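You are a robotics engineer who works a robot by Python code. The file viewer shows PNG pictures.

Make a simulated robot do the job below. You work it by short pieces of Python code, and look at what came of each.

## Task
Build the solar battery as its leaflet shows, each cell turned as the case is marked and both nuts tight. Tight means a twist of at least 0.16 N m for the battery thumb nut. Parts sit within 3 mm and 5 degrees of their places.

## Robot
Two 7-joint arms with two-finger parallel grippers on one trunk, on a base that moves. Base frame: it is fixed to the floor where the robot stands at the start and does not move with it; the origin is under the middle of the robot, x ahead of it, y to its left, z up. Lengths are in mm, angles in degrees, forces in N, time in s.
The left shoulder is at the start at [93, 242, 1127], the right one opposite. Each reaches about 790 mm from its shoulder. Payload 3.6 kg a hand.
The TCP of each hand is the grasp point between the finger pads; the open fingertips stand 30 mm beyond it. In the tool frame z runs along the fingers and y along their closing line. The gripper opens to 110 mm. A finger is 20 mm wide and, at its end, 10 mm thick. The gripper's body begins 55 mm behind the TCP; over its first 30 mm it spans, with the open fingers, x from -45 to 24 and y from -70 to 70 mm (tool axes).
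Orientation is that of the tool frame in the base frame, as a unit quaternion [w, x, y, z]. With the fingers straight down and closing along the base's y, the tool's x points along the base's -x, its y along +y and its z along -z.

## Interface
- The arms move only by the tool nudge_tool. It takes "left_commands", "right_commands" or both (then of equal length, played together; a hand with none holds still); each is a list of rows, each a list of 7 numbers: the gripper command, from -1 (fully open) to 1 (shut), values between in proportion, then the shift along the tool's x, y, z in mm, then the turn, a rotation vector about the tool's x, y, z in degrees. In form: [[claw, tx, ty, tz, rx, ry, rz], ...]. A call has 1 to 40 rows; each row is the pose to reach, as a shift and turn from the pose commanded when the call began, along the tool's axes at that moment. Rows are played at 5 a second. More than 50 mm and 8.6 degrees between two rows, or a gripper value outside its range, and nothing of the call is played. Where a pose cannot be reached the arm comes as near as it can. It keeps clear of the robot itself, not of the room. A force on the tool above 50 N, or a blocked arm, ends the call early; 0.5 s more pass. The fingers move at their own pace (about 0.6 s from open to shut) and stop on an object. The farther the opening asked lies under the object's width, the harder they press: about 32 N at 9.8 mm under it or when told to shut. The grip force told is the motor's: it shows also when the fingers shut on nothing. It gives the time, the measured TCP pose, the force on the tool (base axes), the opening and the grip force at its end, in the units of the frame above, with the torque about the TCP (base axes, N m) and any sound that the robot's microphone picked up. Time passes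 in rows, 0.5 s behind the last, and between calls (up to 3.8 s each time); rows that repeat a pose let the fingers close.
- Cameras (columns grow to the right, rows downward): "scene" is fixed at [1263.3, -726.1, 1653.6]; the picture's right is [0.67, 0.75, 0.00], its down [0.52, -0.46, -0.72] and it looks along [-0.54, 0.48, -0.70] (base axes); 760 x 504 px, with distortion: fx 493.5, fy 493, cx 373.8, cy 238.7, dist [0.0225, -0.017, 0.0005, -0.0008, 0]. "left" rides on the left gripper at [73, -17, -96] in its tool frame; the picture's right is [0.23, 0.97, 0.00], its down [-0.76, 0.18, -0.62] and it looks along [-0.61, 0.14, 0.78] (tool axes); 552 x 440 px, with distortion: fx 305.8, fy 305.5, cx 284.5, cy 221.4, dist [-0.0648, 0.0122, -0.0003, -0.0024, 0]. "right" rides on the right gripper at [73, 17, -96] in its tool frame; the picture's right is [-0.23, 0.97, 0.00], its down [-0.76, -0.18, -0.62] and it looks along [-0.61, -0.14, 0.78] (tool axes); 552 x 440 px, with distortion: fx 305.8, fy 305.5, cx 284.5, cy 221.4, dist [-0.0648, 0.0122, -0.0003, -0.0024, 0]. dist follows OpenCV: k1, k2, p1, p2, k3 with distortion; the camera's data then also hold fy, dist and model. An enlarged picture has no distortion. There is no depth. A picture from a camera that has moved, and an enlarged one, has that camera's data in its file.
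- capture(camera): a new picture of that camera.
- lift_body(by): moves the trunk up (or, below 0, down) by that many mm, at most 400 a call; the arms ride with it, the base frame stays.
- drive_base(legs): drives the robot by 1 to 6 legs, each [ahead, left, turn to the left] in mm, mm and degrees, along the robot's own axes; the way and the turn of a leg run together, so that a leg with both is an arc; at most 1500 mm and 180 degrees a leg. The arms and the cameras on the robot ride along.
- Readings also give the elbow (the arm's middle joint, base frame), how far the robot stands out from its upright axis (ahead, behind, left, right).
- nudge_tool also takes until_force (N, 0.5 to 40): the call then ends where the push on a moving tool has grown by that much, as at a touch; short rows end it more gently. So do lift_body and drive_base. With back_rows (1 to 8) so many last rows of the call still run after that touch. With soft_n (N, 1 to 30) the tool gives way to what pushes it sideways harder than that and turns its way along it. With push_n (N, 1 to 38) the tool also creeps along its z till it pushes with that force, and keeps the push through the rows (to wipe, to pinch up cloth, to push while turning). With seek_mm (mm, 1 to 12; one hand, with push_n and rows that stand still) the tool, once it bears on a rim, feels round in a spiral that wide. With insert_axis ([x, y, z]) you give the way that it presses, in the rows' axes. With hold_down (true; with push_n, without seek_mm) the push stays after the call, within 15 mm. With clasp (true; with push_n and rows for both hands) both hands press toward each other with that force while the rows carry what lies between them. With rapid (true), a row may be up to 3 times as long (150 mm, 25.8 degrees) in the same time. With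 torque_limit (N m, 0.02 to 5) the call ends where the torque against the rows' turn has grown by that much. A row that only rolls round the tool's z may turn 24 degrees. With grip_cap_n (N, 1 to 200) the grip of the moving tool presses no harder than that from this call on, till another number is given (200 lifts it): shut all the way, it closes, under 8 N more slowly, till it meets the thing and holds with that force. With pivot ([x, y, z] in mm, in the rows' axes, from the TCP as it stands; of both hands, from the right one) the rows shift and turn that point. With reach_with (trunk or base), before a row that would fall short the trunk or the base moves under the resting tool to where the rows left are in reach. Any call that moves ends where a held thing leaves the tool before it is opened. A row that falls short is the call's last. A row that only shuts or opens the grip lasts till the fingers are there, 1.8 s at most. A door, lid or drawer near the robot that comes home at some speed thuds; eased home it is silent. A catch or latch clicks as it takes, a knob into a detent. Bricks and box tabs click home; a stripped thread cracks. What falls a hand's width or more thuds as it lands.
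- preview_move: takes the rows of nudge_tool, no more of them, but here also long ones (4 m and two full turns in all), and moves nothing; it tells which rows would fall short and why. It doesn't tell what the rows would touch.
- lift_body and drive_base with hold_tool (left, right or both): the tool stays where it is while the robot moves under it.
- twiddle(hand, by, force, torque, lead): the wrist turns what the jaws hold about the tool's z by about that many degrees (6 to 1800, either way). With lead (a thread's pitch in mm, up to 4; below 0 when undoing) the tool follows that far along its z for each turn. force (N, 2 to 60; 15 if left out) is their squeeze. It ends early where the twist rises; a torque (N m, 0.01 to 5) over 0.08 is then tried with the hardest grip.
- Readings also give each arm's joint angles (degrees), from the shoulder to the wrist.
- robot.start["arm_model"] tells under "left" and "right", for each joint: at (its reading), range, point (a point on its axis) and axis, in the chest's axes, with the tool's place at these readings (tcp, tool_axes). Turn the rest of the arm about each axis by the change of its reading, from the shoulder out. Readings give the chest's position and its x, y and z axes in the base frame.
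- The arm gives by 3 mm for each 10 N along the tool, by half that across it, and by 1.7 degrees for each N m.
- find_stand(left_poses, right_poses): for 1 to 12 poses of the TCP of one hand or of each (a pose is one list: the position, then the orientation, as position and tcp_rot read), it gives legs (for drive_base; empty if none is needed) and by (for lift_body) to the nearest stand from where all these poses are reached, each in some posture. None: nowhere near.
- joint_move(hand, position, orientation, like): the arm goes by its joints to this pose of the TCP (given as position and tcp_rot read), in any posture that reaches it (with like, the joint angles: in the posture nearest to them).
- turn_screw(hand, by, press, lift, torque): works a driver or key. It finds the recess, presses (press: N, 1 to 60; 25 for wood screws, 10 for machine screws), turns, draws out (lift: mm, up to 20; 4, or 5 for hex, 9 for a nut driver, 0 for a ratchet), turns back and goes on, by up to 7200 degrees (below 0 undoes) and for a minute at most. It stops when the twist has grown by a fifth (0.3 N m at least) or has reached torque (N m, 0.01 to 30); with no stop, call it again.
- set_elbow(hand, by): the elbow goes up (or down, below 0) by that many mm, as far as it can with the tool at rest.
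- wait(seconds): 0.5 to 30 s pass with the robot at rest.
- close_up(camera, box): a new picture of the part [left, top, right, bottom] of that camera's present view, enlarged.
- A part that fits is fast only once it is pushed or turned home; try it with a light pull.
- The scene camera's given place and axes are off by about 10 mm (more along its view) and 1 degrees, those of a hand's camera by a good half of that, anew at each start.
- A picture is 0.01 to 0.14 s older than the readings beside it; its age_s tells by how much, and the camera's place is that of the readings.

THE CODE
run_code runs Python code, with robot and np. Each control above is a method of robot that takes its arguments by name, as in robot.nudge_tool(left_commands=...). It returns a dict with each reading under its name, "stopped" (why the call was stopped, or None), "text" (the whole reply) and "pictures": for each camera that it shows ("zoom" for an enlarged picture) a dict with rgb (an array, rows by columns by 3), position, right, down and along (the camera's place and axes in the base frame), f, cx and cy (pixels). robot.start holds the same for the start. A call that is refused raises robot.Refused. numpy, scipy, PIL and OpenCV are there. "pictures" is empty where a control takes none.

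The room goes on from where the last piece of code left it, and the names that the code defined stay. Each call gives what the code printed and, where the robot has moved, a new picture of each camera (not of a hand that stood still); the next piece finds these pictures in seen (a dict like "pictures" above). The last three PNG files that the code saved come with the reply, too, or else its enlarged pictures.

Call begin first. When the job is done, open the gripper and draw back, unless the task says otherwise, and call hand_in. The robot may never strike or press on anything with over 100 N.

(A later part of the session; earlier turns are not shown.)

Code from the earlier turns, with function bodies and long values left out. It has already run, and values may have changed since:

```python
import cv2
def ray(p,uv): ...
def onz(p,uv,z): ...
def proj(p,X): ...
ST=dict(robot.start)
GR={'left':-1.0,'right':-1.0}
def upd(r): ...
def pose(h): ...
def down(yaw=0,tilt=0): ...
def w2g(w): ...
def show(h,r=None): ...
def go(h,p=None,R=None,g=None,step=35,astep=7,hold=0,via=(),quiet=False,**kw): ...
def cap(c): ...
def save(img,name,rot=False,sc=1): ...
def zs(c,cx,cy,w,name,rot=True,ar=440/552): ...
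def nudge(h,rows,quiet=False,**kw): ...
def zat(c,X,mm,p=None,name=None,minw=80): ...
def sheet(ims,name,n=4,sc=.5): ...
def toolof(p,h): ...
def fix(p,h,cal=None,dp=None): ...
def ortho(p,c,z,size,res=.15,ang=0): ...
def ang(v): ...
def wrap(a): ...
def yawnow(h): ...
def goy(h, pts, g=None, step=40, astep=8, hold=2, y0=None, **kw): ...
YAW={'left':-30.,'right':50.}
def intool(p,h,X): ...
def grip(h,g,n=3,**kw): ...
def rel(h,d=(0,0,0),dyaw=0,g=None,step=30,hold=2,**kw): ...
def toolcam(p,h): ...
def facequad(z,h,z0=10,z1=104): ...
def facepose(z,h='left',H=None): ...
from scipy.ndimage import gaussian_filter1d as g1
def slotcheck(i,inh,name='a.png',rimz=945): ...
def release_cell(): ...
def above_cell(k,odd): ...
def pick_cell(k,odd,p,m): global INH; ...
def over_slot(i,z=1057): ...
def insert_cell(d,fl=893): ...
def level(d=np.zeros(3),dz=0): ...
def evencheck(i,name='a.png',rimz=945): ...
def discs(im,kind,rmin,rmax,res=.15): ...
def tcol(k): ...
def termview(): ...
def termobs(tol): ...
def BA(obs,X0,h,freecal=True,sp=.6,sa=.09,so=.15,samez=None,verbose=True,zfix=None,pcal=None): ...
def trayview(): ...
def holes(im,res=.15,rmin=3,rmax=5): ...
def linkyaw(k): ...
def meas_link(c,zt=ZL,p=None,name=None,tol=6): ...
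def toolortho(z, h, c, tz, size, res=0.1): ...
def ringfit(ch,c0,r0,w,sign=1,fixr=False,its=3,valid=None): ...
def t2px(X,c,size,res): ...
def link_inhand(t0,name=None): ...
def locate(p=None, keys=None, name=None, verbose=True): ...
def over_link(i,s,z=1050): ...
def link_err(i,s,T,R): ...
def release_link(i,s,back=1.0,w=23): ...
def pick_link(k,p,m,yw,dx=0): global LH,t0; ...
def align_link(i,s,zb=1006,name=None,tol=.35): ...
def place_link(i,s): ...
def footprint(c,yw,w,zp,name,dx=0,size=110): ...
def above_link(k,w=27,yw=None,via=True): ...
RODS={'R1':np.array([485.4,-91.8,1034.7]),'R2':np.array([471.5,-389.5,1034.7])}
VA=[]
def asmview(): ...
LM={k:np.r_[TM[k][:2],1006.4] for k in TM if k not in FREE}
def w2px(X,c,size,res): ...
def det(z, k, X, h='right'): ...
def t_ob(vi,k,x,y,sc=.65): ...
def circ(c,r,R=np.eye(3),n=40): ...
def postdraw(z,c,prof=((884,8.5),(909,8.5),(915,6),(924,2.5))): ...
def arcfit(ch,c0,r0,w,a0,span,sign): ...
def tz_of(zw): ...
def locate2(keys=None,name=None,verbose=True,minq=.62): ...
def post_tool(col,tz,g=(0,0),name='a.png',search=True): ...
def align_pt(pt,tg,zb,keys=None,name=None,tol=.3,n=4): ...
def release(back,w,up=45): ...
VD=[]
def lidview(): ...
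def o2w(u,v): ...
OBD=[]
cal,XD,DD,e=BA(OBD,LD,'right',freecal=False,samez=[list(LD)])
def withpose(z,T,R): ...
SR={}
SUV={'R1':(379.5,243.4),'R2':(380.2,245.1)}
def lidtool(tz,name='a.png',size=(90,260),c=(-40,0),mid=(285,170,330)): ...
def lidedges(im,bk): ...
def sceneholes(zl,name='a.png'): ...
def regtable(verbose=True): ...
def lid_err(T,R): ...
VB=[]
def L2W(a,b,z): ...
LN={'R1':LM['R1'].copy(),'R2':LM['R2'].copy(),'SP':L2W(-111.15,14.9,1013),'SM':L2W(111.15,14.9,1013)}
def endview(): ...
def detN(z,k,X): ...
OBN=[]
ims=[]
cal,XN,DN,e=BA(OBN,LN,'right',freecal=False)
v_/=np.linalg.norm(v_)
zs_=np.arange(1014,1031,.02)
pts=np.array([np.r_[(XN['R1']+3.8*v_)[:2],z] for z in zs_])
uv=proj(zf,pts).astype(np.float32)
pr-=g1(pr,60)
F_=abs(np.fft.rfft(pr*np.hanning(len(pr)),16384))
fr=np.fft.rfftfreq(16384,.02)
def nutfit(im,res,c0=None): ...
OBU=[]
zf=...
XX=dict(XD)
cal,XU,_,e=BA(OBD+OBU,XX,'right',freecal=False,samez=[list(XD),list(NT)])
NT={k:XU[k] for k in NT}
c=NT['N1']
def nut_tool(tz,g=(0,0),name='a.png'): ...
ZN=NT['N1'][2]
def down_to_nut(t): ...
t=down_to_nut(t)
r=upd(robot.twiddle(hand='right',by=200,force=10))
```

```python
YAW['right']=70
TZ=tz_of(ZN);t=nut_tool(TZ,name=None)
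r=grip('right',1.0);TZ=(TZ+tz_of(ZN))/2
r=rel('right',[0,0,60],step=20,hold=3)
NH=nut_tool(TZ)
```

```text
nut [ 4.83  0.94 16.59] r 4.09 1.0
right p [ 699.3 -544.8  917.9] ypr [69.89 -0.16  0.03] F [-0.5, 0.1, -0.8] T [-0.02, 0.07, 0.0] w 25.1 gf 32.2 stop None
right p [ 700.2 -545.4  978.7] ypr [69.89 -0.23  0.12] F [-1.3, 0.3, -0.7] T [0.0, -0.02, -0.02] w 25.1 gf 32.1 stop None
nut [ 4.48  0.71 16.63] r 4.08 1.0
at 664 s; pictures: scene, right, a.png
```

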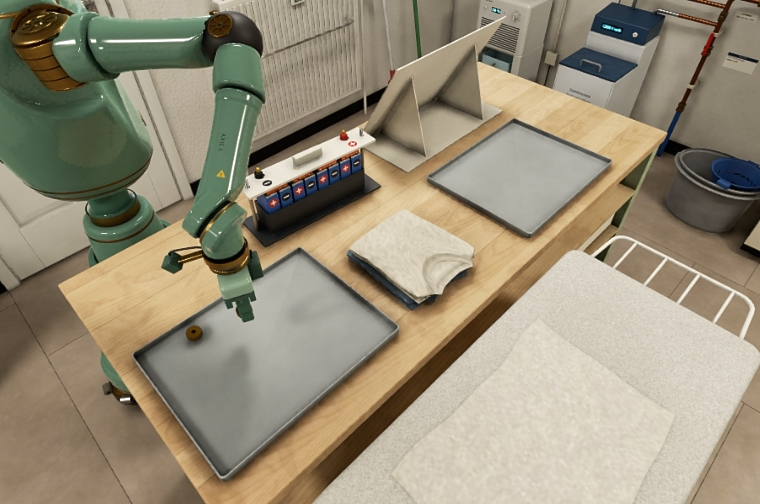

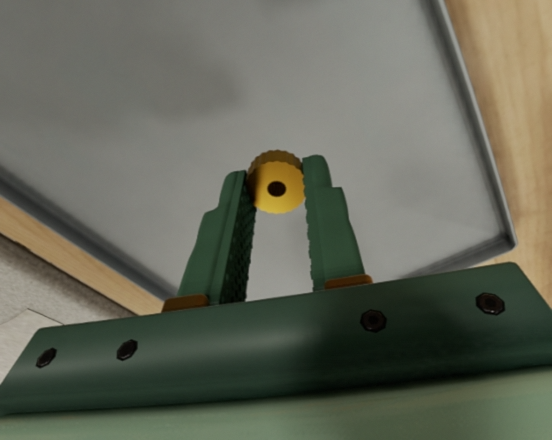

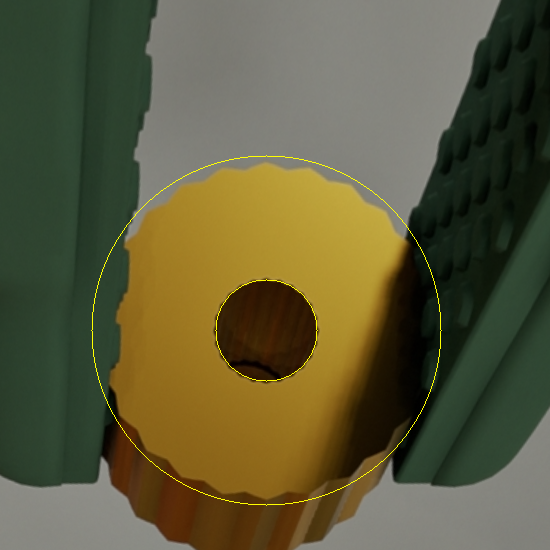

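```python
r=rel('right',[0,0,-54],step=18,hold=1,quiet=True)
r=rel('right',[0,0,-12],step=1.2,hold=0,until_force=3)
r=grip('right',w2g(38))
def centre_nut(zn,n=4,tol=.35):
    for it in range(n):
        t=nut_tool(tz_of(zn))
        if np.hypot(t[0],t[1]-.3)<tol or it==n-1: break
        k_=1 if np.hypot(*t[:2])>1.5 else .6
        nudge('right',[[GR['right'],t[0]*k_,(t[1]-.3)*k_,0,0,0,0]]*3,quiet=True)
    return t
r=nudge('right',[[GR['right'],4.5,.4,0,0,0,0]]*3)
t=centre_nut(ZN);TZ=t[2]
r=grip('right',1.0);TZ=(TZ+tz_of(ZN))/2
r=rel('right',[0,0,60],step=20,hold=3)
NH=nut_tool(TZ)
```

```text
right p [ 700.4 -546.3  919.3] ypr [69.89 -0.16  0.03] F [0.0, -0.9, -0.2] T [-0.01, -0.01, -0.02] w 25.1 gf 32.2 stop stopped in row 8 (right hand): the force on the tool changed by as much as was asked; the commanded pose now lies on the row's line, as far along as the tool got
  >> stopped in row 8 (right hand): the force on the tool changed by as much as was asked; the commanded pose now lies on the row's line, as far along as the tool got
right p [ 700.2 -546.5  919.5] ypr [69.89 -0.16  0.03] F [0.9, 0.4, 0.0] T [-0.01, 0.03, 0.01] w 38.2 gf 0.0 stop None
right p [ 699.  -549.5  919.1] ypr [69.89 -0.23  0.12] F [-0.3, 0.8, 0.5] T [0.03, -0.02, 0.02] w 38.2 gf 0.0 stop None
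nut [-0.98 -0.09 17.28] r 4.11 1.0
nut [ 0.26  0.34 17.18] r 4.11 1.0
right p [ 698.2 -549.6  918.9] ypr [69.89 -0.16  0.03] F [0.1, 0.5, 1.4] T [0.01, -0.04, 0.02] w 25.0 gf 31.5 stop None
right p [ 699.8 -551.   979.6] ypr [69.89 -0.13  0.19] F [-0.8, -1.0, 0.0] T [-0.02, -0.04, 0.01] w 25.0 gf 31.9 stop None
nut [ 0.37  0.57 17.43] r 4.1 1.0
at 672 s; pictures: scene, right, a.png
```

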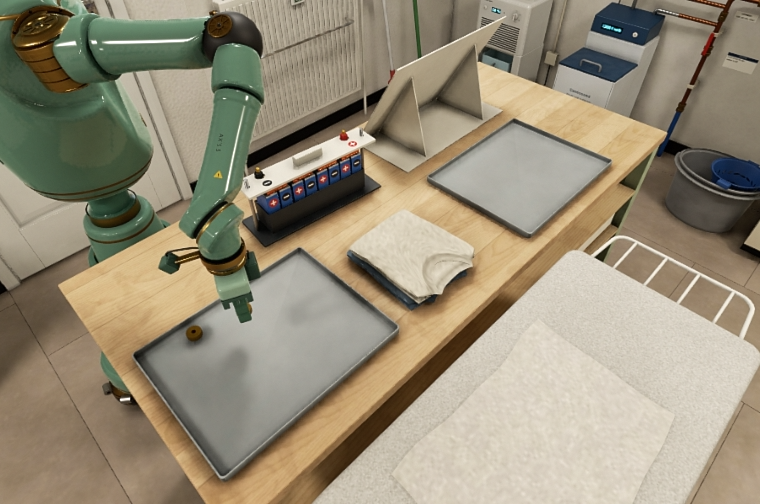

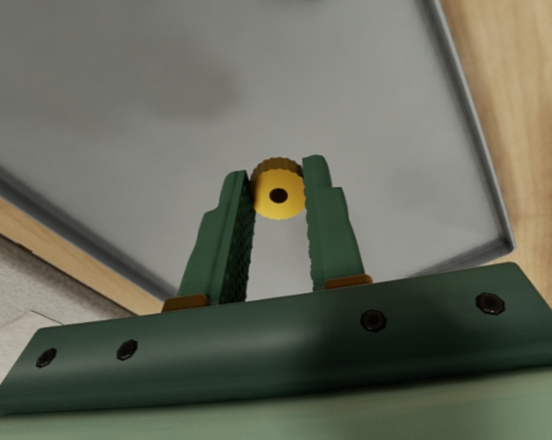

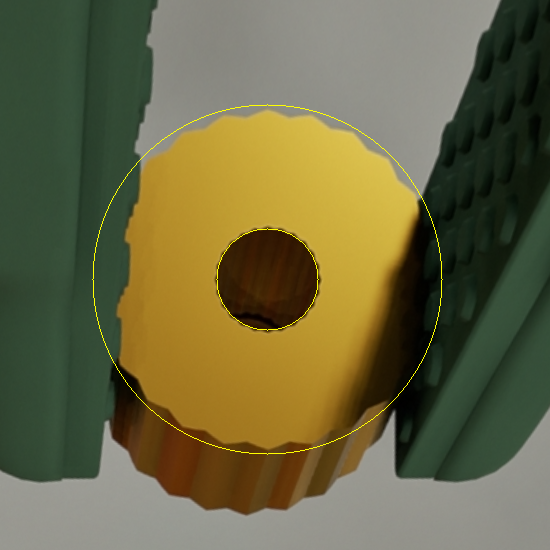

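```python
save(np.hstack([VB[1]['p']['rgb'][:300],VA[2]['p']['rgb'][:300]]),'a.png',sc=1.25)
save(np.hstack([VB[0]['p']['rgb'][:300],VA[1]['p']['rgb'][:300]]),'b.png',sc=1.25)
zL=zs('scene',395,110,190,'c.png')
```

```text
at 672 s; pictures: a.png, b.png, c.png
```

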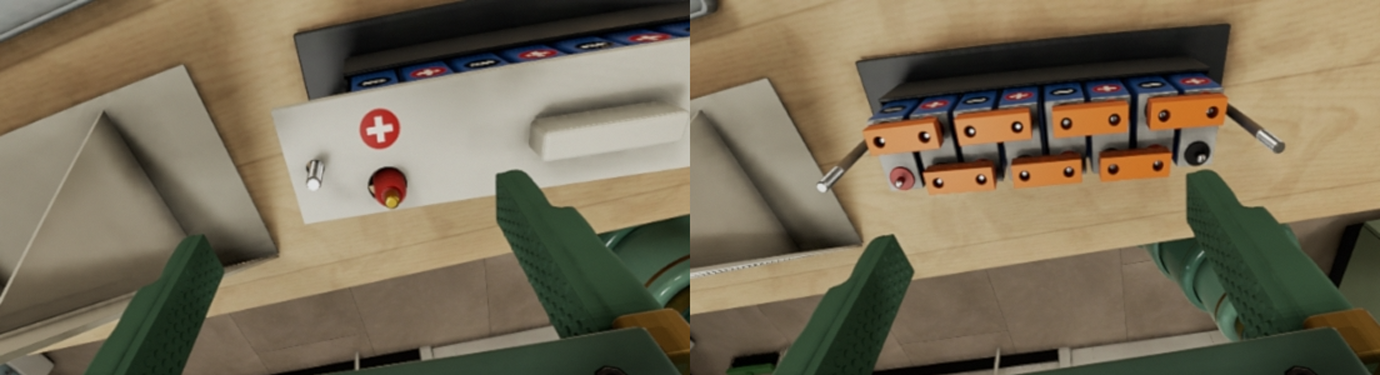

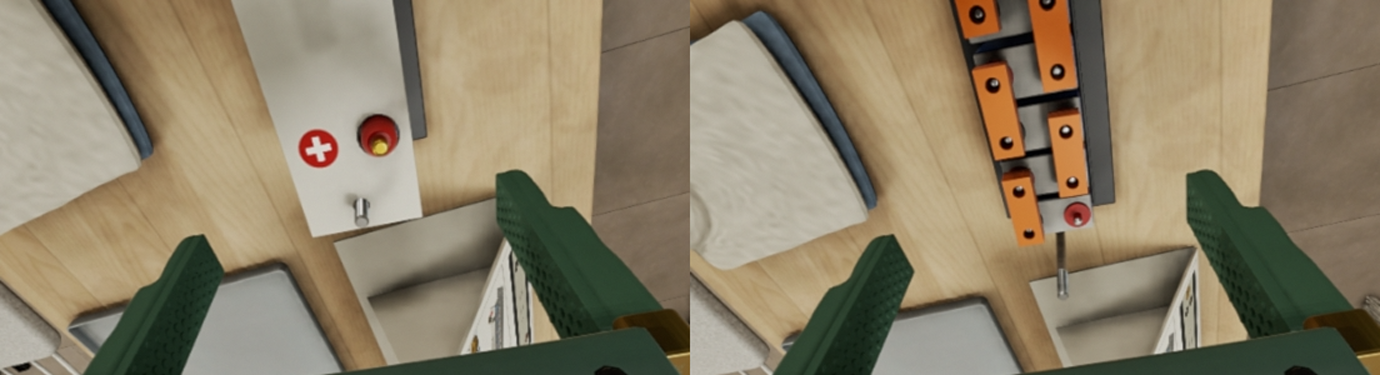

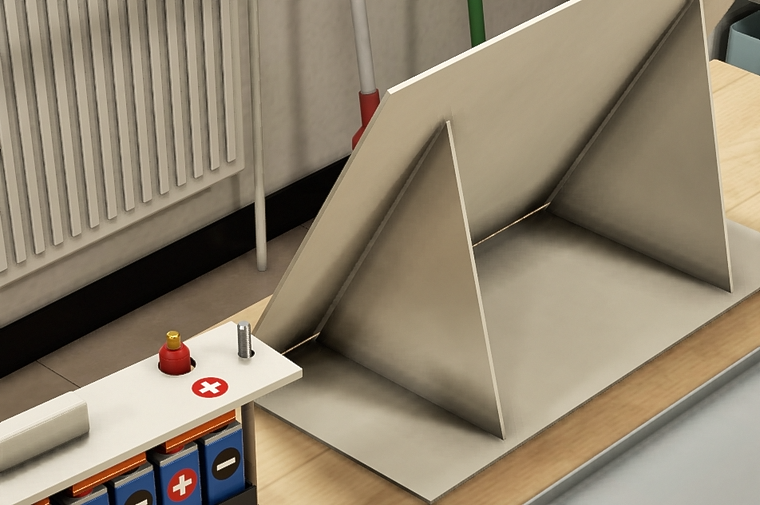

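```python
f1=fix(VB[1]['p'],'right');f0=fix(VB[0]['p'],'right');f2=fix(VA[2]['p'],'right');f3=fix(VA[1]['p'],'right')
A_=onz(f1,(184/1.25,65/1.25),884);B_=onz(f1,(277/1.25,255/1.25),884);print(A_,B_)
def lineplane(p,a,b):
    o,v=ray(p,a);_,w=ray(p,b);n=np.cross(v,w);n/=np.linalg.norm(n);return n,n@o
n1,d1=lineplane(f1,(277/1.25,255/1.25),(0,360/1.25));n2,d2=lineplane(f3,((1194-690)/1.25,249/1.25),((1152-690)/1.25,336/1.25))
for z in(900,1000,1100,1150): print(np.linalg.solve([n1,n2,[0,0,1]],[d1,d2,z]))
o=dict(zL);o['position']=np.array(zL['position'])+LM['R1']-onz(SR['R1'],SUV['R1'],LM['R1'][2]);oo,v=ray(o,(389,93))
for y in(-10,0,10,20): print(oo+v*(y-oo[1])/v[1])
```

```text
[541.87  11.96 884.  ] [353.22   4.36 884.  ]
[362.43   4.25 900.  ]
[ 421.12   -2.57 1000.  ]
[ 479.81   -9.4  1100.  ]
[ 509.15  -12.81 1150.  ]
[ 516.34  -10.   1159.25]
[ 506.17    0.   1152.52]
[ 496.01   10.   1145.8 ]
[ 485.85   20.   1139.07]
at 672 s; pictures: none, as the robot has not moved
```

```python
DZ=1013.3-(XN['SP'][2]+XN['SM'][2])/2
END={'R1':{'R1':XN['R1']-[0,0,XN['SP'][2]-1013.2],'SP':XN['SP']-[0,0,XN['SP'][2]-1013.2]},'R2':{'R2':XN['R2']-[0,0,XN['SM'][2]-1013.2],'SM':XN['SM']-[0,0,XN['SM'][2]-1013.2]}}
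def rod_in_tool(rk,userod=False,name=None):
    # rod top in tool axes, from the lid's mark (and the rod itself when in view)
    p=cap('right');pf=fix(p,'right');T,R=toolof(p,'right');p0,R0=pose('right');Tz=(T[2]+p0[2])/2;out={};ims=[]
    for k,X_ in END[rk].items():
        if k==rk and not userod: continue
        z=zat('right',X_,50,pf);X1=X_+[0,0,T[2]-Tz];uv,q,im=detN(z,k,X1);ims.append(cv2.resize(im,(552,440)))
        m=onz(fix(z,'right'),uv,X1[2]);out[k]=(m+END[rk][rk]-X_-T)@R;print('  by',k,out[k],round(q,2));assert q>=.6
    if name: sheet(ims,name,len(ims),.6)
    return out
def nut_need(rk,**kw):
    o=rod_in_tool(rk,**kw);t=o['SP' if rk=='R1' else 'SM'];R=pose('right')[1];d=R@(t-(NH+[0,0,17.5]));print('need',d);return d
c=END['R1']['R1']
r=goy('right',[([699,-550,1110],88),([580,-160,1120],88),([c[0],c[1],1115],88)],hold=3);print(ST['right_joint angles'],ST['right_elbow'])
d=nut_need('R1',userod=True,name='a.png')
for it in range(3):
    rel('right',[d[0],d[1],d[2]+3.5] if it==0 else [d[0]*.7,d[1]*.7,0],step=12,hold=3,quiet=True);d=nut_need('R1',name='b.png')
    if np.hypot(*d[:2])<.35: break
show('right')
```

```text
right p [ 482.3  -88.7 1116.5] ypr [88.06 -0.01 -0.32] F [-0.5, 0.6, -0.1] T [-0.02, 0.02, 0.01] w 25.0 gf 32.3 stop None
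[102.2, -19.4, 103.4, 69.3, 48.1, 99.6, 94.7] [257.4, -270.8, 1334.5]
  by R1 [ 2.46 -2.87 82.87] 0.6
  by SP [ 1.98 -2.89 82.87] 1.0
need [  3.68  -1.73 -47.92]
  by SP [-0.31  0.1  37.31] 1.0
need [ 0.5   0.67 -2.37]
  by SP [ 0.55  0.82 37.68] 1.0
need [-0.24 -0.16 -2.74]
right p [ 486.4  -89.9 1071.7] ypr [88.06 -0.17 -0.32] F [0.3, 0.2, -0.6] T [0.02, 0.01, -0.02] w 25.0 gf 31.7 stop None
at 679 s; pictures: scene, right, a.png, b.png
```

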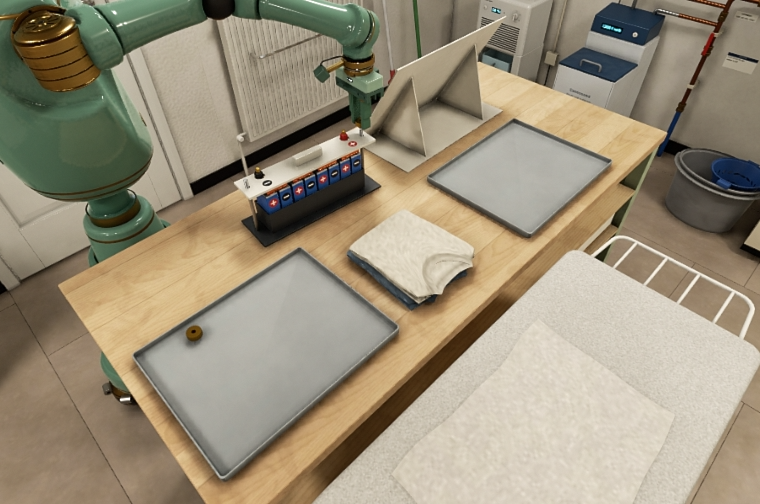

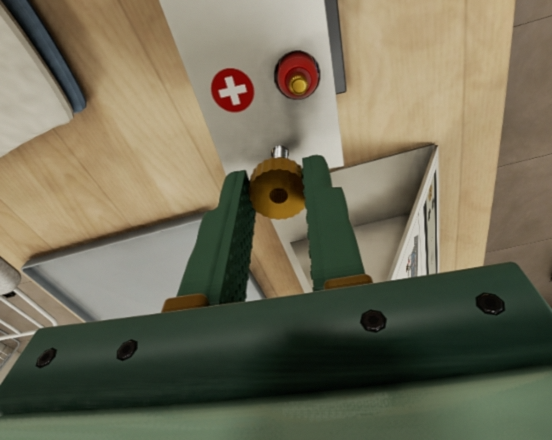

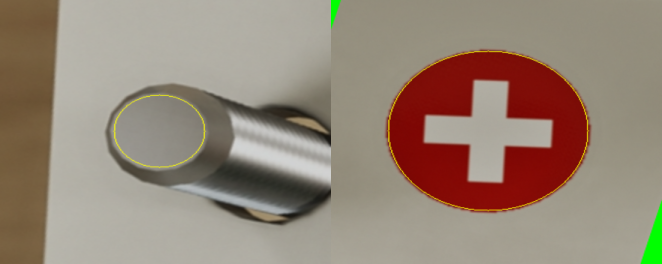

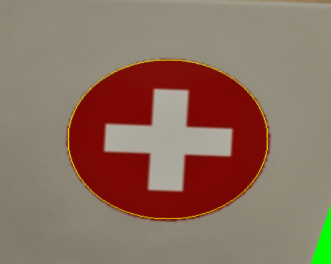

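```python
p0,R0=pose('right');dd=np.array([-.1,-.1,0]);r=go('right',p0+dd+[0,0,-14],R0,via=[(p0+dd,R0)],step=.8,until_force=4)
d=nut_need('R1');NH2=nut_tool(TZ);z=zs('scene',361,130,126,'b.png')
```

```text
right p [ 486.6  -91.3 1065. ] ypr [88.06 -0.01 -0.32] F [-0.3, -1.0, -1.1] T [-0.03, 0.03, 0.01] w 25.0 gf 31.7 stop stopped in row 11 (right hand): the force on the tool changed by as much as was asked; the commanded pose now lies on the row's line, as far along as the tool got
  >> stopped in row 11 (right hand): the force on the tool changed by as much as was asked; the commanded pose now lies on the row's line, as far along as the tool got
  by SP [-0.39  0.81 31.8 ] 1.0
need [-0.23  0.77  3.13]
nut [ 0.34  0.56 17.43] r 4.13 0.98
at 682 s; pictures: scene, right, a.png, b.png
```

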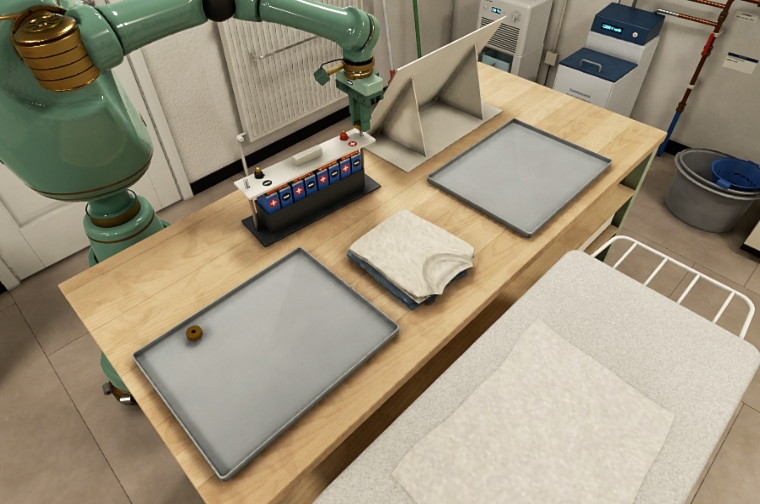

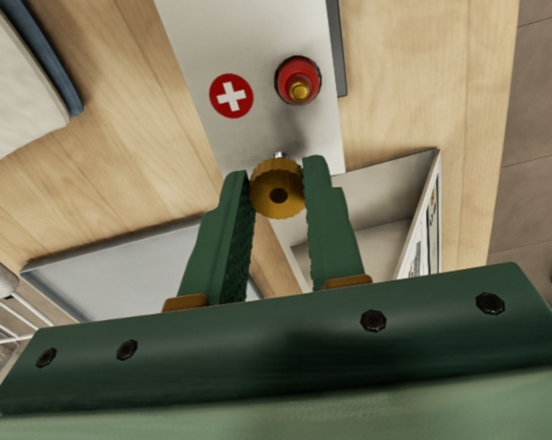

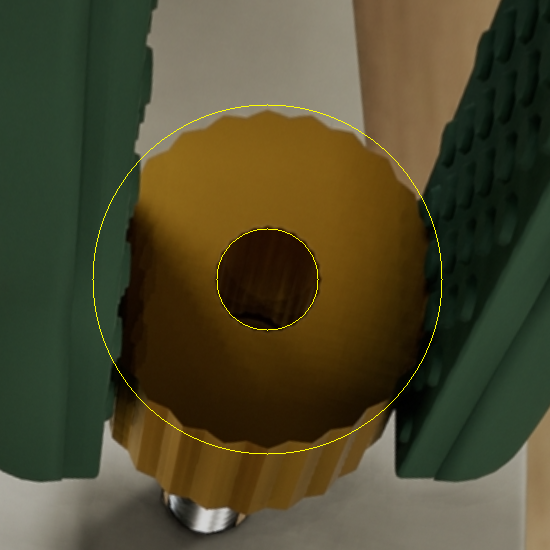

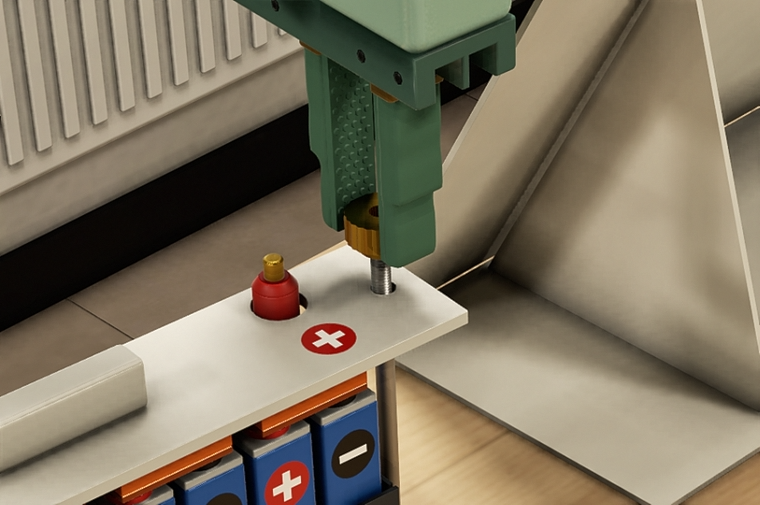

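```python
def roll(a,g=None,dz=0,st=12,hold=2,d=(0,0),**kw):
    n=int(np.ceil(abs(a)/st));g=GR['right'] if g is None else g
    rows=[[g,d[0],d[1],dz*i/n,0,0,a*i/n] for i in range(1,n+1)];rows+=[rows[-1]]*hold
    r=nudge('right',rows,**kw);YAW['right']+=wrap(yawnow('right')-(YAW['right']-a))-a;return r
r=roll(-120,push_n=3);print(ST['right_joint angles'],r['text'].split('\n')[-1])
r=roll(90,push_n=4);print(ST['right_joint angles'],r['text'].split('\n')[-1])
r=roll(90,push_n=4);print(ST['right_joint angles'],r['text'].split('\n')[-1])
NH2=nut_tool(TZ);z=zs('scene',361,130,126,'b.png')
```

```text
right p [ 488.2  -90.5 1052.4] ypr [-151.4     0.14   -0.08] F [1.1, 0.7, 1.2] T [-0.02, -0.03, 0.02] w 25.0 gf 32.1 stop None
[106.1, -14.0, 123.9, 68.5, 43.6, 79.0, -15.2] chest axes: [[0.1462, 0.9869, -0.0677], [-0.9892, 0.1466, 0.0001], [0.0101, 0.0669, 0.9977]]
right p [ 486.9  -92.1 1053. ] ypr [117.99   0.16   0.04] F [-1.9, -4.1, 4.1] T [0.04, 0.02, 0.02] w 25.0 gf 32.0 stop None
[95.8, -18.3, 104.3, 68.2, 55.1, 93.2, 66.7] chest axes: [[0.1461, 0.987, -0.0667], [-0.9892, 0.1464, -0.0003], [0.0095, 0.066, 0.9978]]
right p [ 485.2  -90.6 1051.2] ypr [27.88 -0.06 -0.25] F [-1.5, -0.9, 3.0] T [-0.04, 0.05, 0.04] w 25.0 gf 32.1 stop None
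[86.4, -19.4, 87.3, 68.4, 62.8, 106.1, 151.1] chest axes: [[0.1461, 0.987, -0.067], [-0.9892, 0.1464, -0.0004], [0.0094, 0.0664, 0.9978]]
nut [ 0.52  0.56 17.43] r 4.09 1.0
at 689 s; pictures: scene, right, a.png, b.png
```

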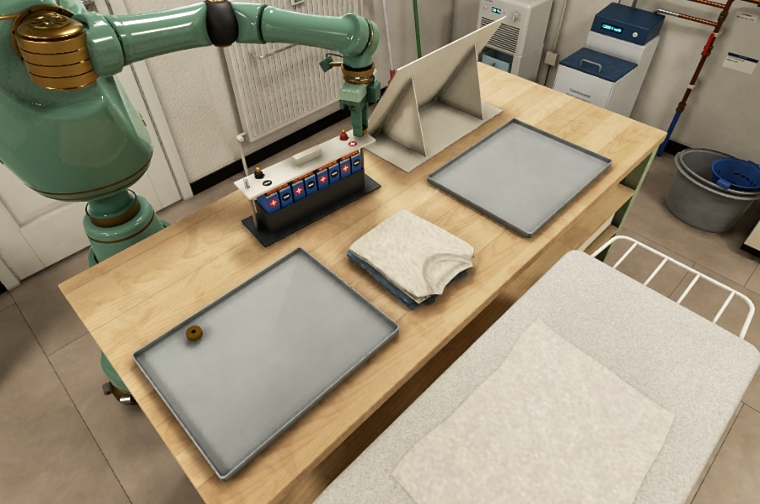

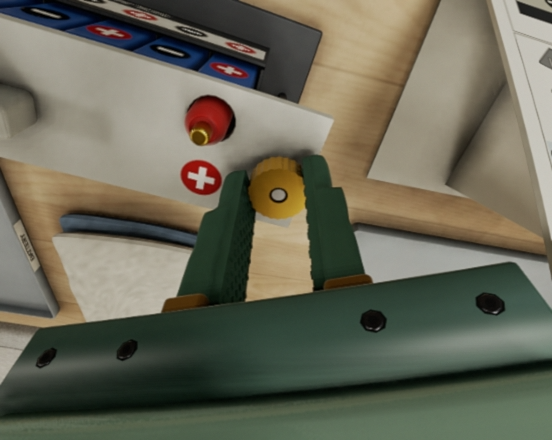

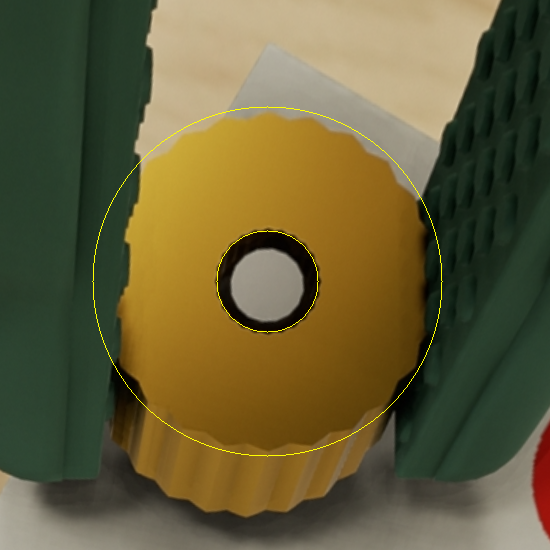

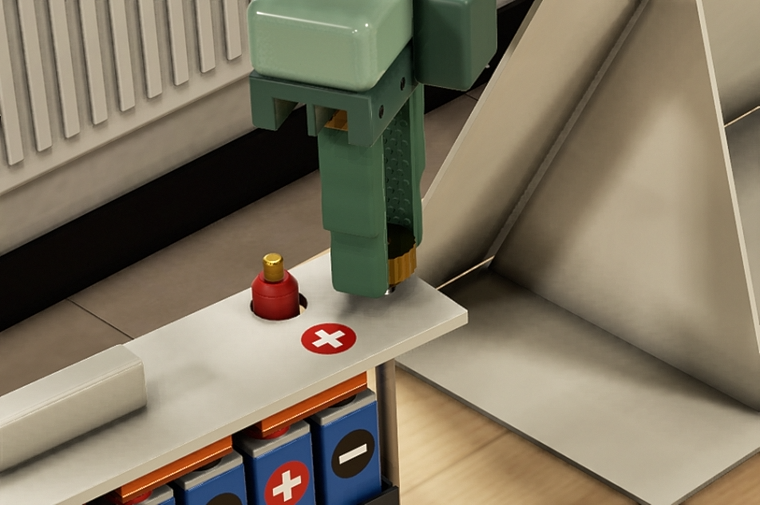

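```python
r=nudge('right',[[1,0,0,-1,0,0,0]]*2+[[w2g(35),0,0,-1,0,0,0]]*3)
r=roll(-80,st=16,hold=3)
def centre_on_rod(tz,n=3):
    for it in range(n):
        t=nut_tool(tz)
        if np.hypot(t[0]-.1,t[1]-.35)<.4 or it==n-1: break
        nudge('right',[[GR['right'],(t[0]-.1)*.7,(t[1]-.35)*.7,0,0,0,0]]*3,quiet=True)
    return t
t=centre_on_rod(TZ+.3);show('right')
r=upd(robot.twiddle(hand='right',by=450,force=15,torque=.22,lead=1.25));print([l for l in r['text'].split('\n') if not l.startswith(('left','chest','robot','trunk','stands'))]);show('right');GR['right']=w2g(ST['right_gripper_width'])
t=nut_tool(TZ+.3);z=zs('scene',361,130,126,'b.png')
```

```text
right p [ 486.2  -90.7 1050.5] ypr [27.88 -0.44 -0.11] F [-0.5, -0.3, -0.6] T [0.0, 0.01, -0.01] w 35.0 gf 0.0 stop None
right p [ 486.9  -90.1 1050.1] ypr [108.23  -0.2   -0.28] F [-0.2, -0.8, -0.9] T [0.0, 0.0, -0.02] w 35.0 gf 0.1 stop None
nut [ 1.27  1.08 17.73] r 4.11 1.0
nut [ 0.53  0.82 17.73] r 4.15 1.0
nut [-0.08  0.73 17.73] r 4.13 1.0
right p [ 486.2  -92.5 1050.9] ypr [108.14  -0.2   -0.28] F [0.0, 0.2, 0.1] T [-0.01, -0.01, -0.04] w 35.0 gf 0.1 stop None
['time_s: 727.6', 'right_position: [485.8, -91.6, 1049.9]', 'right_tcp_rot: [-0.004, 0.988, 0.155, 0.004]', 'right_wrist_force: [0.7, 0.1, 0.6]', 'right_mean force: [0.08, -0.18, -0.64]', 'right_ft_torque: [-0.03, 0.01, 0.03]', 'right_gripper_width: 41.3', 'right_finger_force: 0.3', 'right_joint angles: [85.4, -19.8, 85.9, 69.4, 64.4, 106.3, -19.5]', 'right_elbow: [259.2, -271.6, 1252.6]', 'fingers rolled: 450.0', 'strokes: 4']
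right p [ 485.8  -91.6 1049.9] ypr [-162.17    0.52   -0.38] F [0.7, 0.1, 0.6] T [-0.03, 0.01, 0.03] w 41.3 gf 0.3 stop None
nut [ 2.66  6.33 17.73] r 3.87 0.48
at 728 s; pictures: scene, right, a.png, b.png
```

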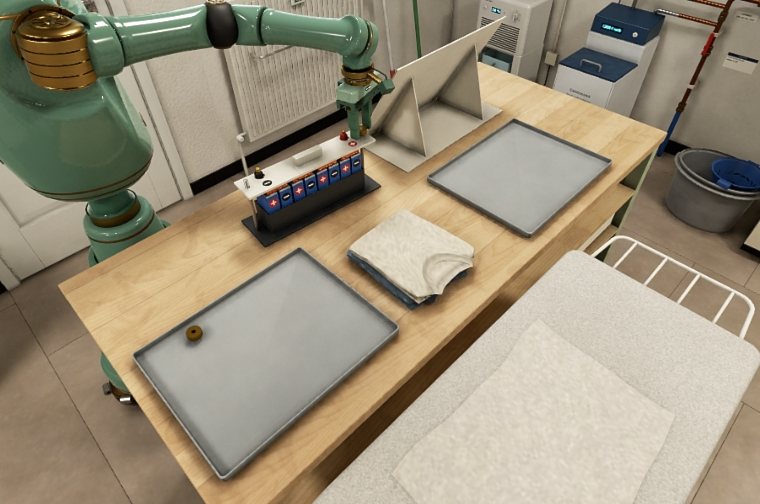

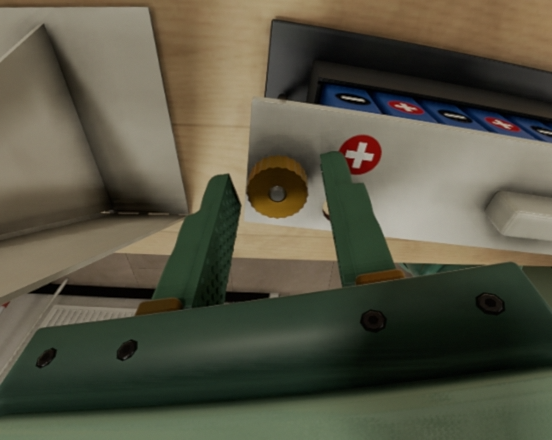

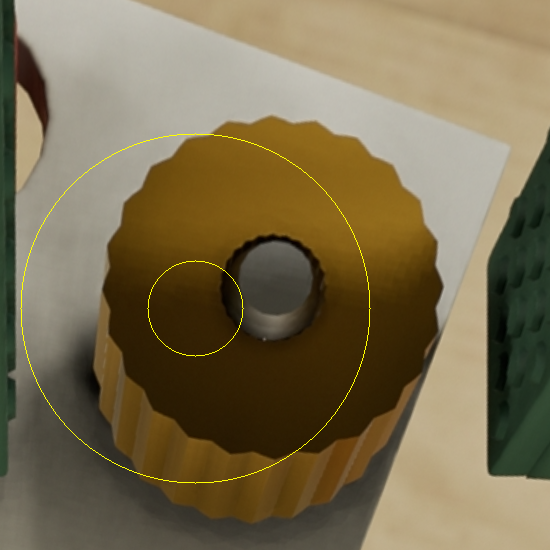

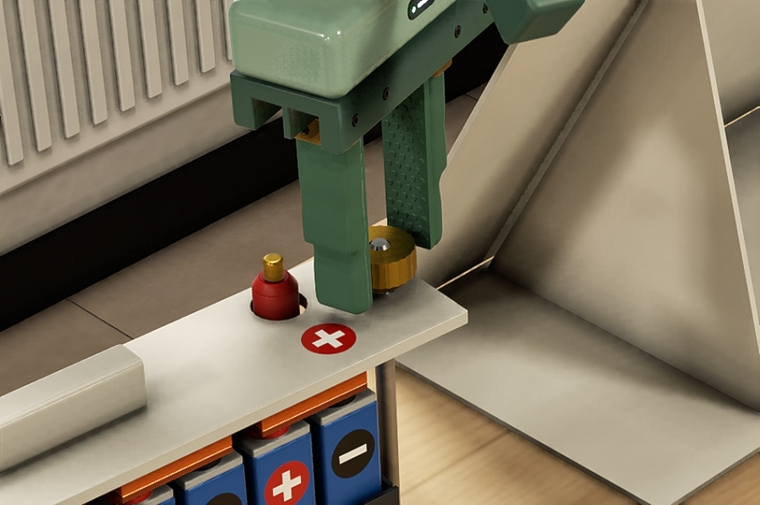

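```python
YAW['right']=198
r=nudge('right',[[w2g(35),.5,0,0,0,0,0]]*3)
def twid(**kw):
    r=upd(robot.twiddle(hand='right',**kw));print([l for l in r['text'].split('\n') if not l.startswith(('left','chest','robot','trunk','stands'))]);show('right');GR['right']=w2g(ST['right_gripper_width']);return r
r=twid(by=800,force=15,torque=.24,lead=1.25)
t=nut_tool(TZ+.3);z=zs('scene',361,130,126,'b.png')
```

```text
right p [ 486.   -91.1 1050.3] ypr [-162.06    0.64   -0.36] F [0.2, -0.4, -0.9] T [-0.03, -0.03, -0.01] w 35.3 gf 0.1 stop None
['time_s: 784.2', 'right_position: [483.7, -90.9, 1046.9]', 'right_tcp_rot: [-0.007, 0.995, -0.101, 0.004]', 'right_wrist_force: [0.7, 0.9, 0.4]', 'right_mean force: [-0.28, -0.19, 0.4]', 'right_ft_torque: [0.02, 0.0, -0.03]', 'right_gripper_width: 39.7', 'right_finger_force: 0.1', 'right_joint angles: [73.9, -17.1, 65.6, 69.3, 72.7, 122.3, 4.9]', 'right_elbow: [266.3, -281.3, 1203.1]', 'fingers rolled: 769.0', 'strokes: 7', 'stopped: the twist at the wrist rose to the torque asked for']
right p [ 483.7  -90.9 1046.9] ypr [168.41   0.37  -0.84] F [0.7, 0.9, 0.4] T [0.02, 0.0, -0.03] w 39.7 gf 0.1 stop the twist at the wrist rose to the torque asked for
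nut [ 1.8   1.08 17.73] r 3.96 0.58
at 784 s; pictures: scene, right, a.png, b.png
```

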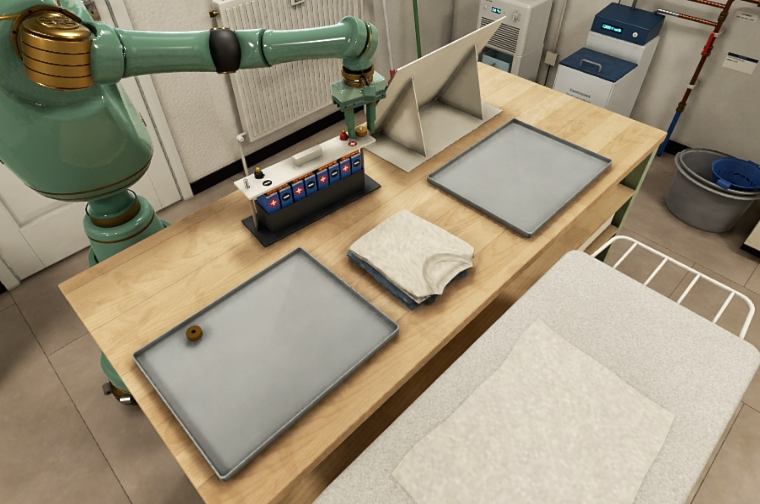

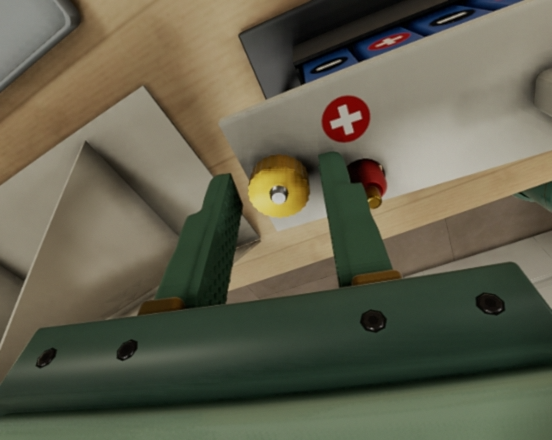

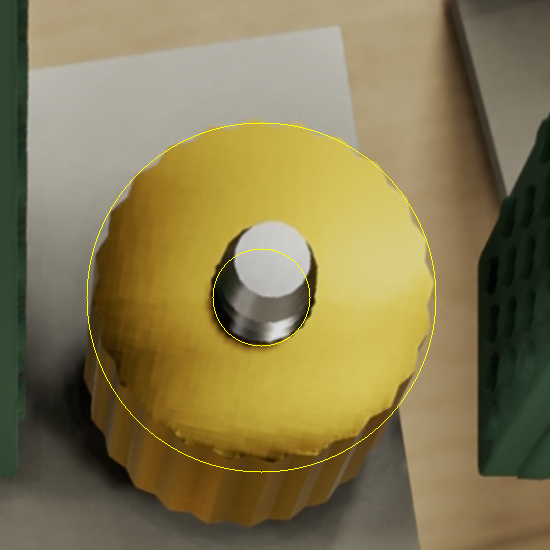

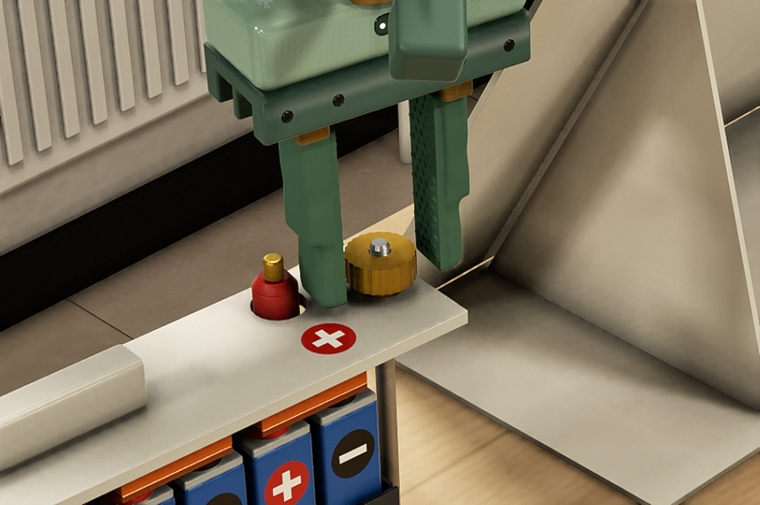

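```python
def nutrim(tz,g=(0,0),name=None):
    # centre and knurl phase of the nut's top rim, in tool axes and as a base angle
    p=cap('right');tc=toolcam(p,'right');uv=proj(tc,[g[0],g[1],tz+5])[0];z=zs('right',uv[0],uv[1],140,None)
    im,bk=toolortho(z,'right',g,tz,44,.08);f=im.astype(np.float32);ch=(f[...,0]-f[...,2])/(f.sum(2)+20)
    c,q=arcfit(ch,(274.5,274.5),13.2/.08,40,-80,70,-1);X_=bk(c)
    im=im.copy();cv2.circle(im,(int(c[0]),int(c[1])),int(13.2/.08),(255,255,0),1)
    if name: save(im,name)
    return X_
def tq(n=4):
    v=[]
    for i in range(n): r=upd(robot.wait(seconds=.5));v.append(r['right_ft_torque'][2])
    return round(float(np.mean(v)),3)
YAW['right']=168
r=nudge('right',[[w2g(34),0,0,0,0,0,0]]*3,quiet=True)
r=roll(55,st=12,hold=2)
r=go('right',None,down(yawnow('right')),hold=2)
t=nutrim(17.7,name='a.png');print(t)
r=nudge('right',[[GR['right'],t[0]*.8,(t[1]-.35)*.8,0,0,0,0]]*3,quiet=True);print(nutrim(17.7,name='a.png'))
zS0=zs('scene',361,132,126,None)
r=grip('right',1.0);print('zero',tq())
for i in range(8):
    r=nudge('right',[[1,0,0,0,0,0,.5]]*2,quiet=True);T_=tq();print(i,round(yawnow('right'),2),T_,ST['right_wrist_force'])
    if T_>.2: break
```

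```text
right p [ 483.5  -91.2 1047.3] ypr [113.42  -0.41  -0.83] F [0.6, -0.9, 0.2] T [-0.01, 0.02, 0.03] w 33.7 gf 0.1 stop None
right p [ 483.7  -91.2 1046.9] ypr [113.26   0.1   -0.06] F [0.6, 0.6, -0.2] T [-0.01, 0.03, -0.01] w 33.7 gf 0.0 stop None
[ 0.68 -0.02 17.7 ]
[ 0.97  0.23 17.7 ]
right p [ 486.3  -92.7 1047.3] ypr [113.41   0.     0.  ] F [0.9, 2.3, -0.4] T [0.04, 0.01, 0.01] w 26.5 gf 31.9 stop None
zero 0.05
0 113.41 0.247 [-1.2, -2.5, -0.2]
at 794 s; pictures: scene, right, a.png
```

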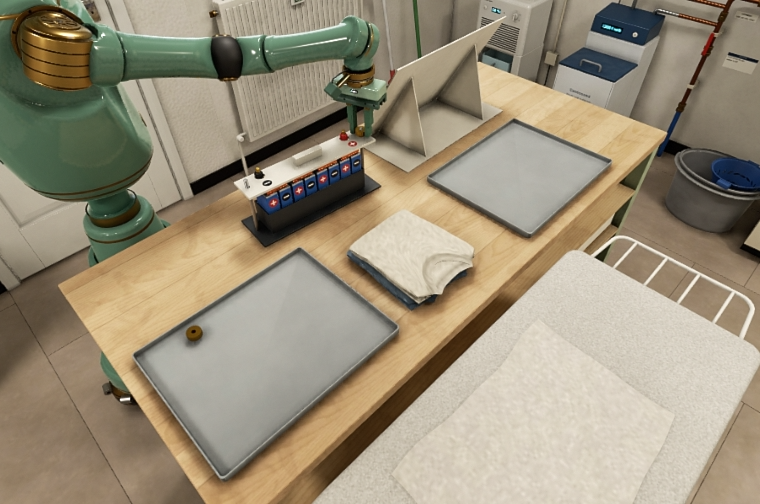

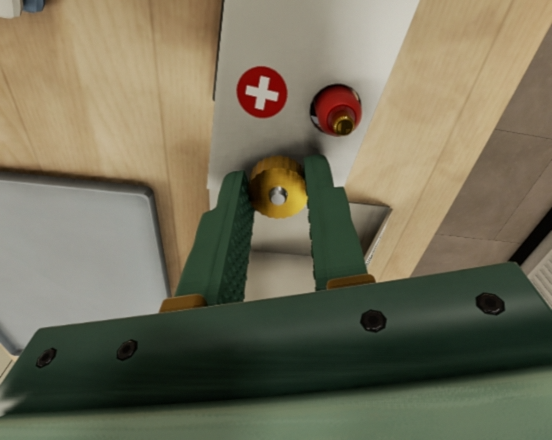

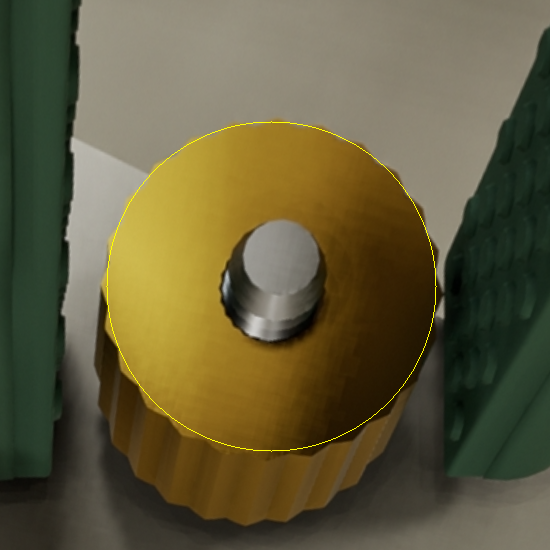

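```python
print(tq(6))
r=nudge('right',[[1,0,0,0,0,0,-.6]]*2+[[w2g(34),0,0,0,0,0,-.6]]*3)
r=rel('right',[0,0,35],step=8,hold=0,quiet=True);r=rel('right',[0,0,35],hold=1,quiet=True)
YAW['right']=113;c=NT['N2']
r=goy('right',[([580,-200,1115],None),([c[0],c[1],1040],180),([c[0],c[1],965],180)],g=w2g(38),hold=3)
t=nut_tool(tz_of(ZN));footprint(NT['N2'],180,36,898,'b.png',size=90)
```

```text
0.22
right p [ 487.1  -90.2 1048.3] ypr [113.41   0.     0.  ] F [-1.1, 0.0, 0.5] T [0.02, -0.04, 0.03] w 33.6 gf 0.1 stop None
right p [ 633.9 -629.6  965.5] ypr [179.89  -0.11  -0.34] F [0.0, -0.2, -0.1] T [-0.02, 0.01, -0.01] w 37.9 gf 0.0 stop None
nut [ 2.7   0.05 63.69] r 4.19 0.93
at 805 s; pictures: scene, right, a.png, b.png
```

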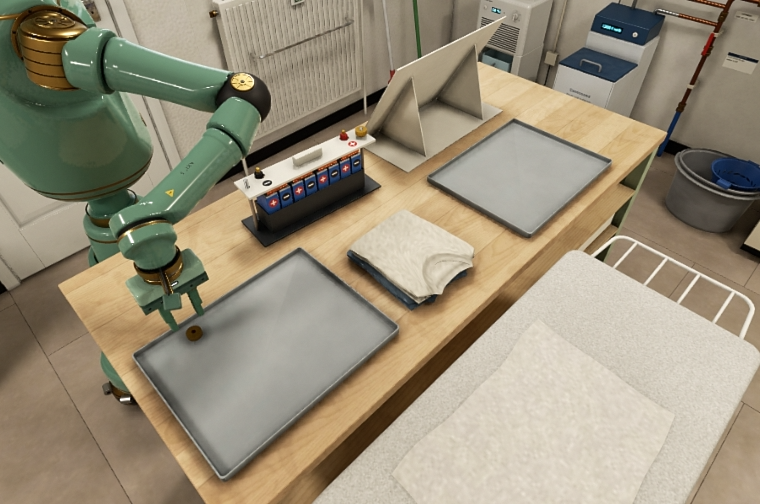

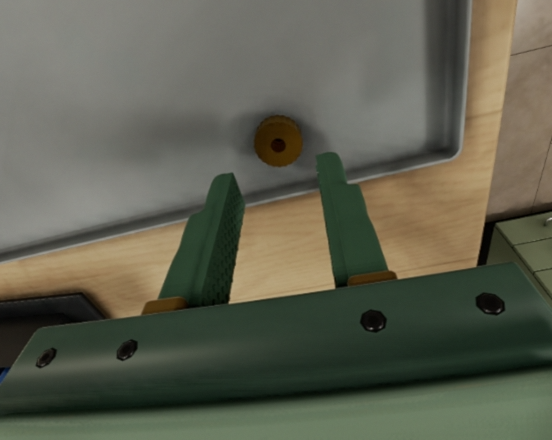

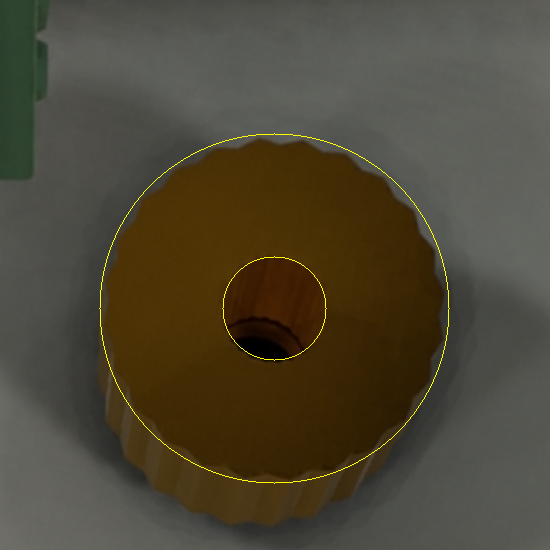

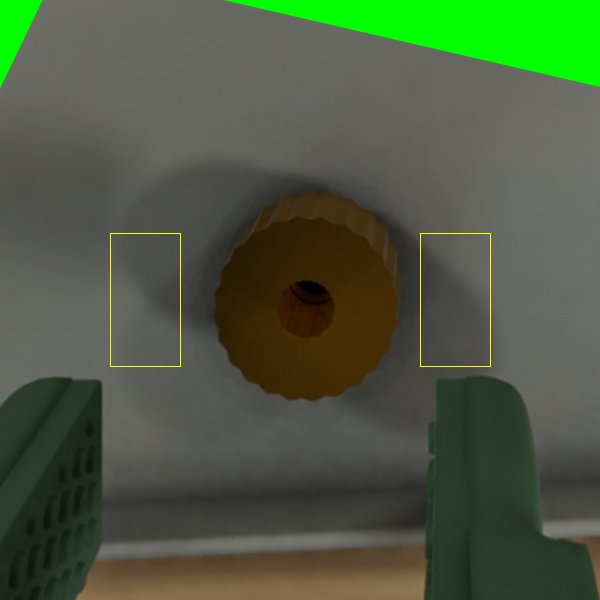

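```python
print(ST['right_elbow'],ST['right_joint angles'])
r=upd(robot.set_elbow(hand='right',by=120));show('right');print(ST['right_elbow'],ST['right_joint angles'])
t=nut_tool(tz_of(ZN),name=None)
nudge('right',[[w2g(36),t[0],t[1]-.25,z,0,0,0] for z in [0,0,14,28,28,28]],quiet=True)
t=nut_tool(tz_of(ZN),name=None);assert abs(t[:2]).max()<3;dz=t[2]-17.3
r=nudge('right',[[GR['right'],t[0],t[1]-.25,z,0,0,0] for z in [0]+list(np.linspace(4,dz,5))+[dz]*2],until_force=3);assert not r['stopped']
t=centre_nut(ZN);TZ=t[2];assert np.hypot(*t[:2])<1.2
r=grip('right',1.0);TZ=(TZ+tz_of(ZN))/2
r=rel('right',[0,0,60],step=20,hold=3)
NH=nut_tool(TZ);print(ST['right_elbow'])
```

```text
[514.2, -376.7, 1223.6] [79.8, 33.4, 116.6, 114.4, 80.6, 94.1, -99.1]
right p [ 633.9 -629.6  965.6] ypr [-180.     -0.11   -0.34] F [-0.4, 0.6, 1.2] T [0.02, 0.01, -0.02] w 37.9 gf 0.0 stop None
[558.8, -425.4, 1346.9] [112.0, 46.1, 116.2, 114.4, 79.1, 57.7, -92.9]
nut [ 2.52 -0.04 63.82] r 4.17 1.0
nut [-0.53  0.98 35.46] r 4.17 0.98
right p [ 635.8 -629.4  916.5] ypr [-180.     -0.11   -0.34] F [-0.6, -0.7, -0.3] T [-0.03, -0.01, 0.02] w 35.5 gf 0.1 stop None
nut [ 1.19  0.82 15.88] r 4.11 0.93
nut [-0.28  0.34 16.35] r 4.14 0.94
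right p [ 637.7 -629.2  917. ] ypr [-180.     -0.11   -0.34] F [-0.5, -0.7, -0.5] T [0.01, 0.0, -0.01] w 24.9 gf 32.0 stop None
right p [ 636.4 -628.4  978.5] ypr [-180.     -0.11   -0.34] F [-0.6, -0.4, -0.2] T [0.02, 0.01, -0.01] w 24.9 gf 32.6 stop None
nut [-0.05  0.64 16.58] r 4.14 0.84
[554.9, -419.1, 1354.4]
at 812 s; pictures: scene, right, a.png
```

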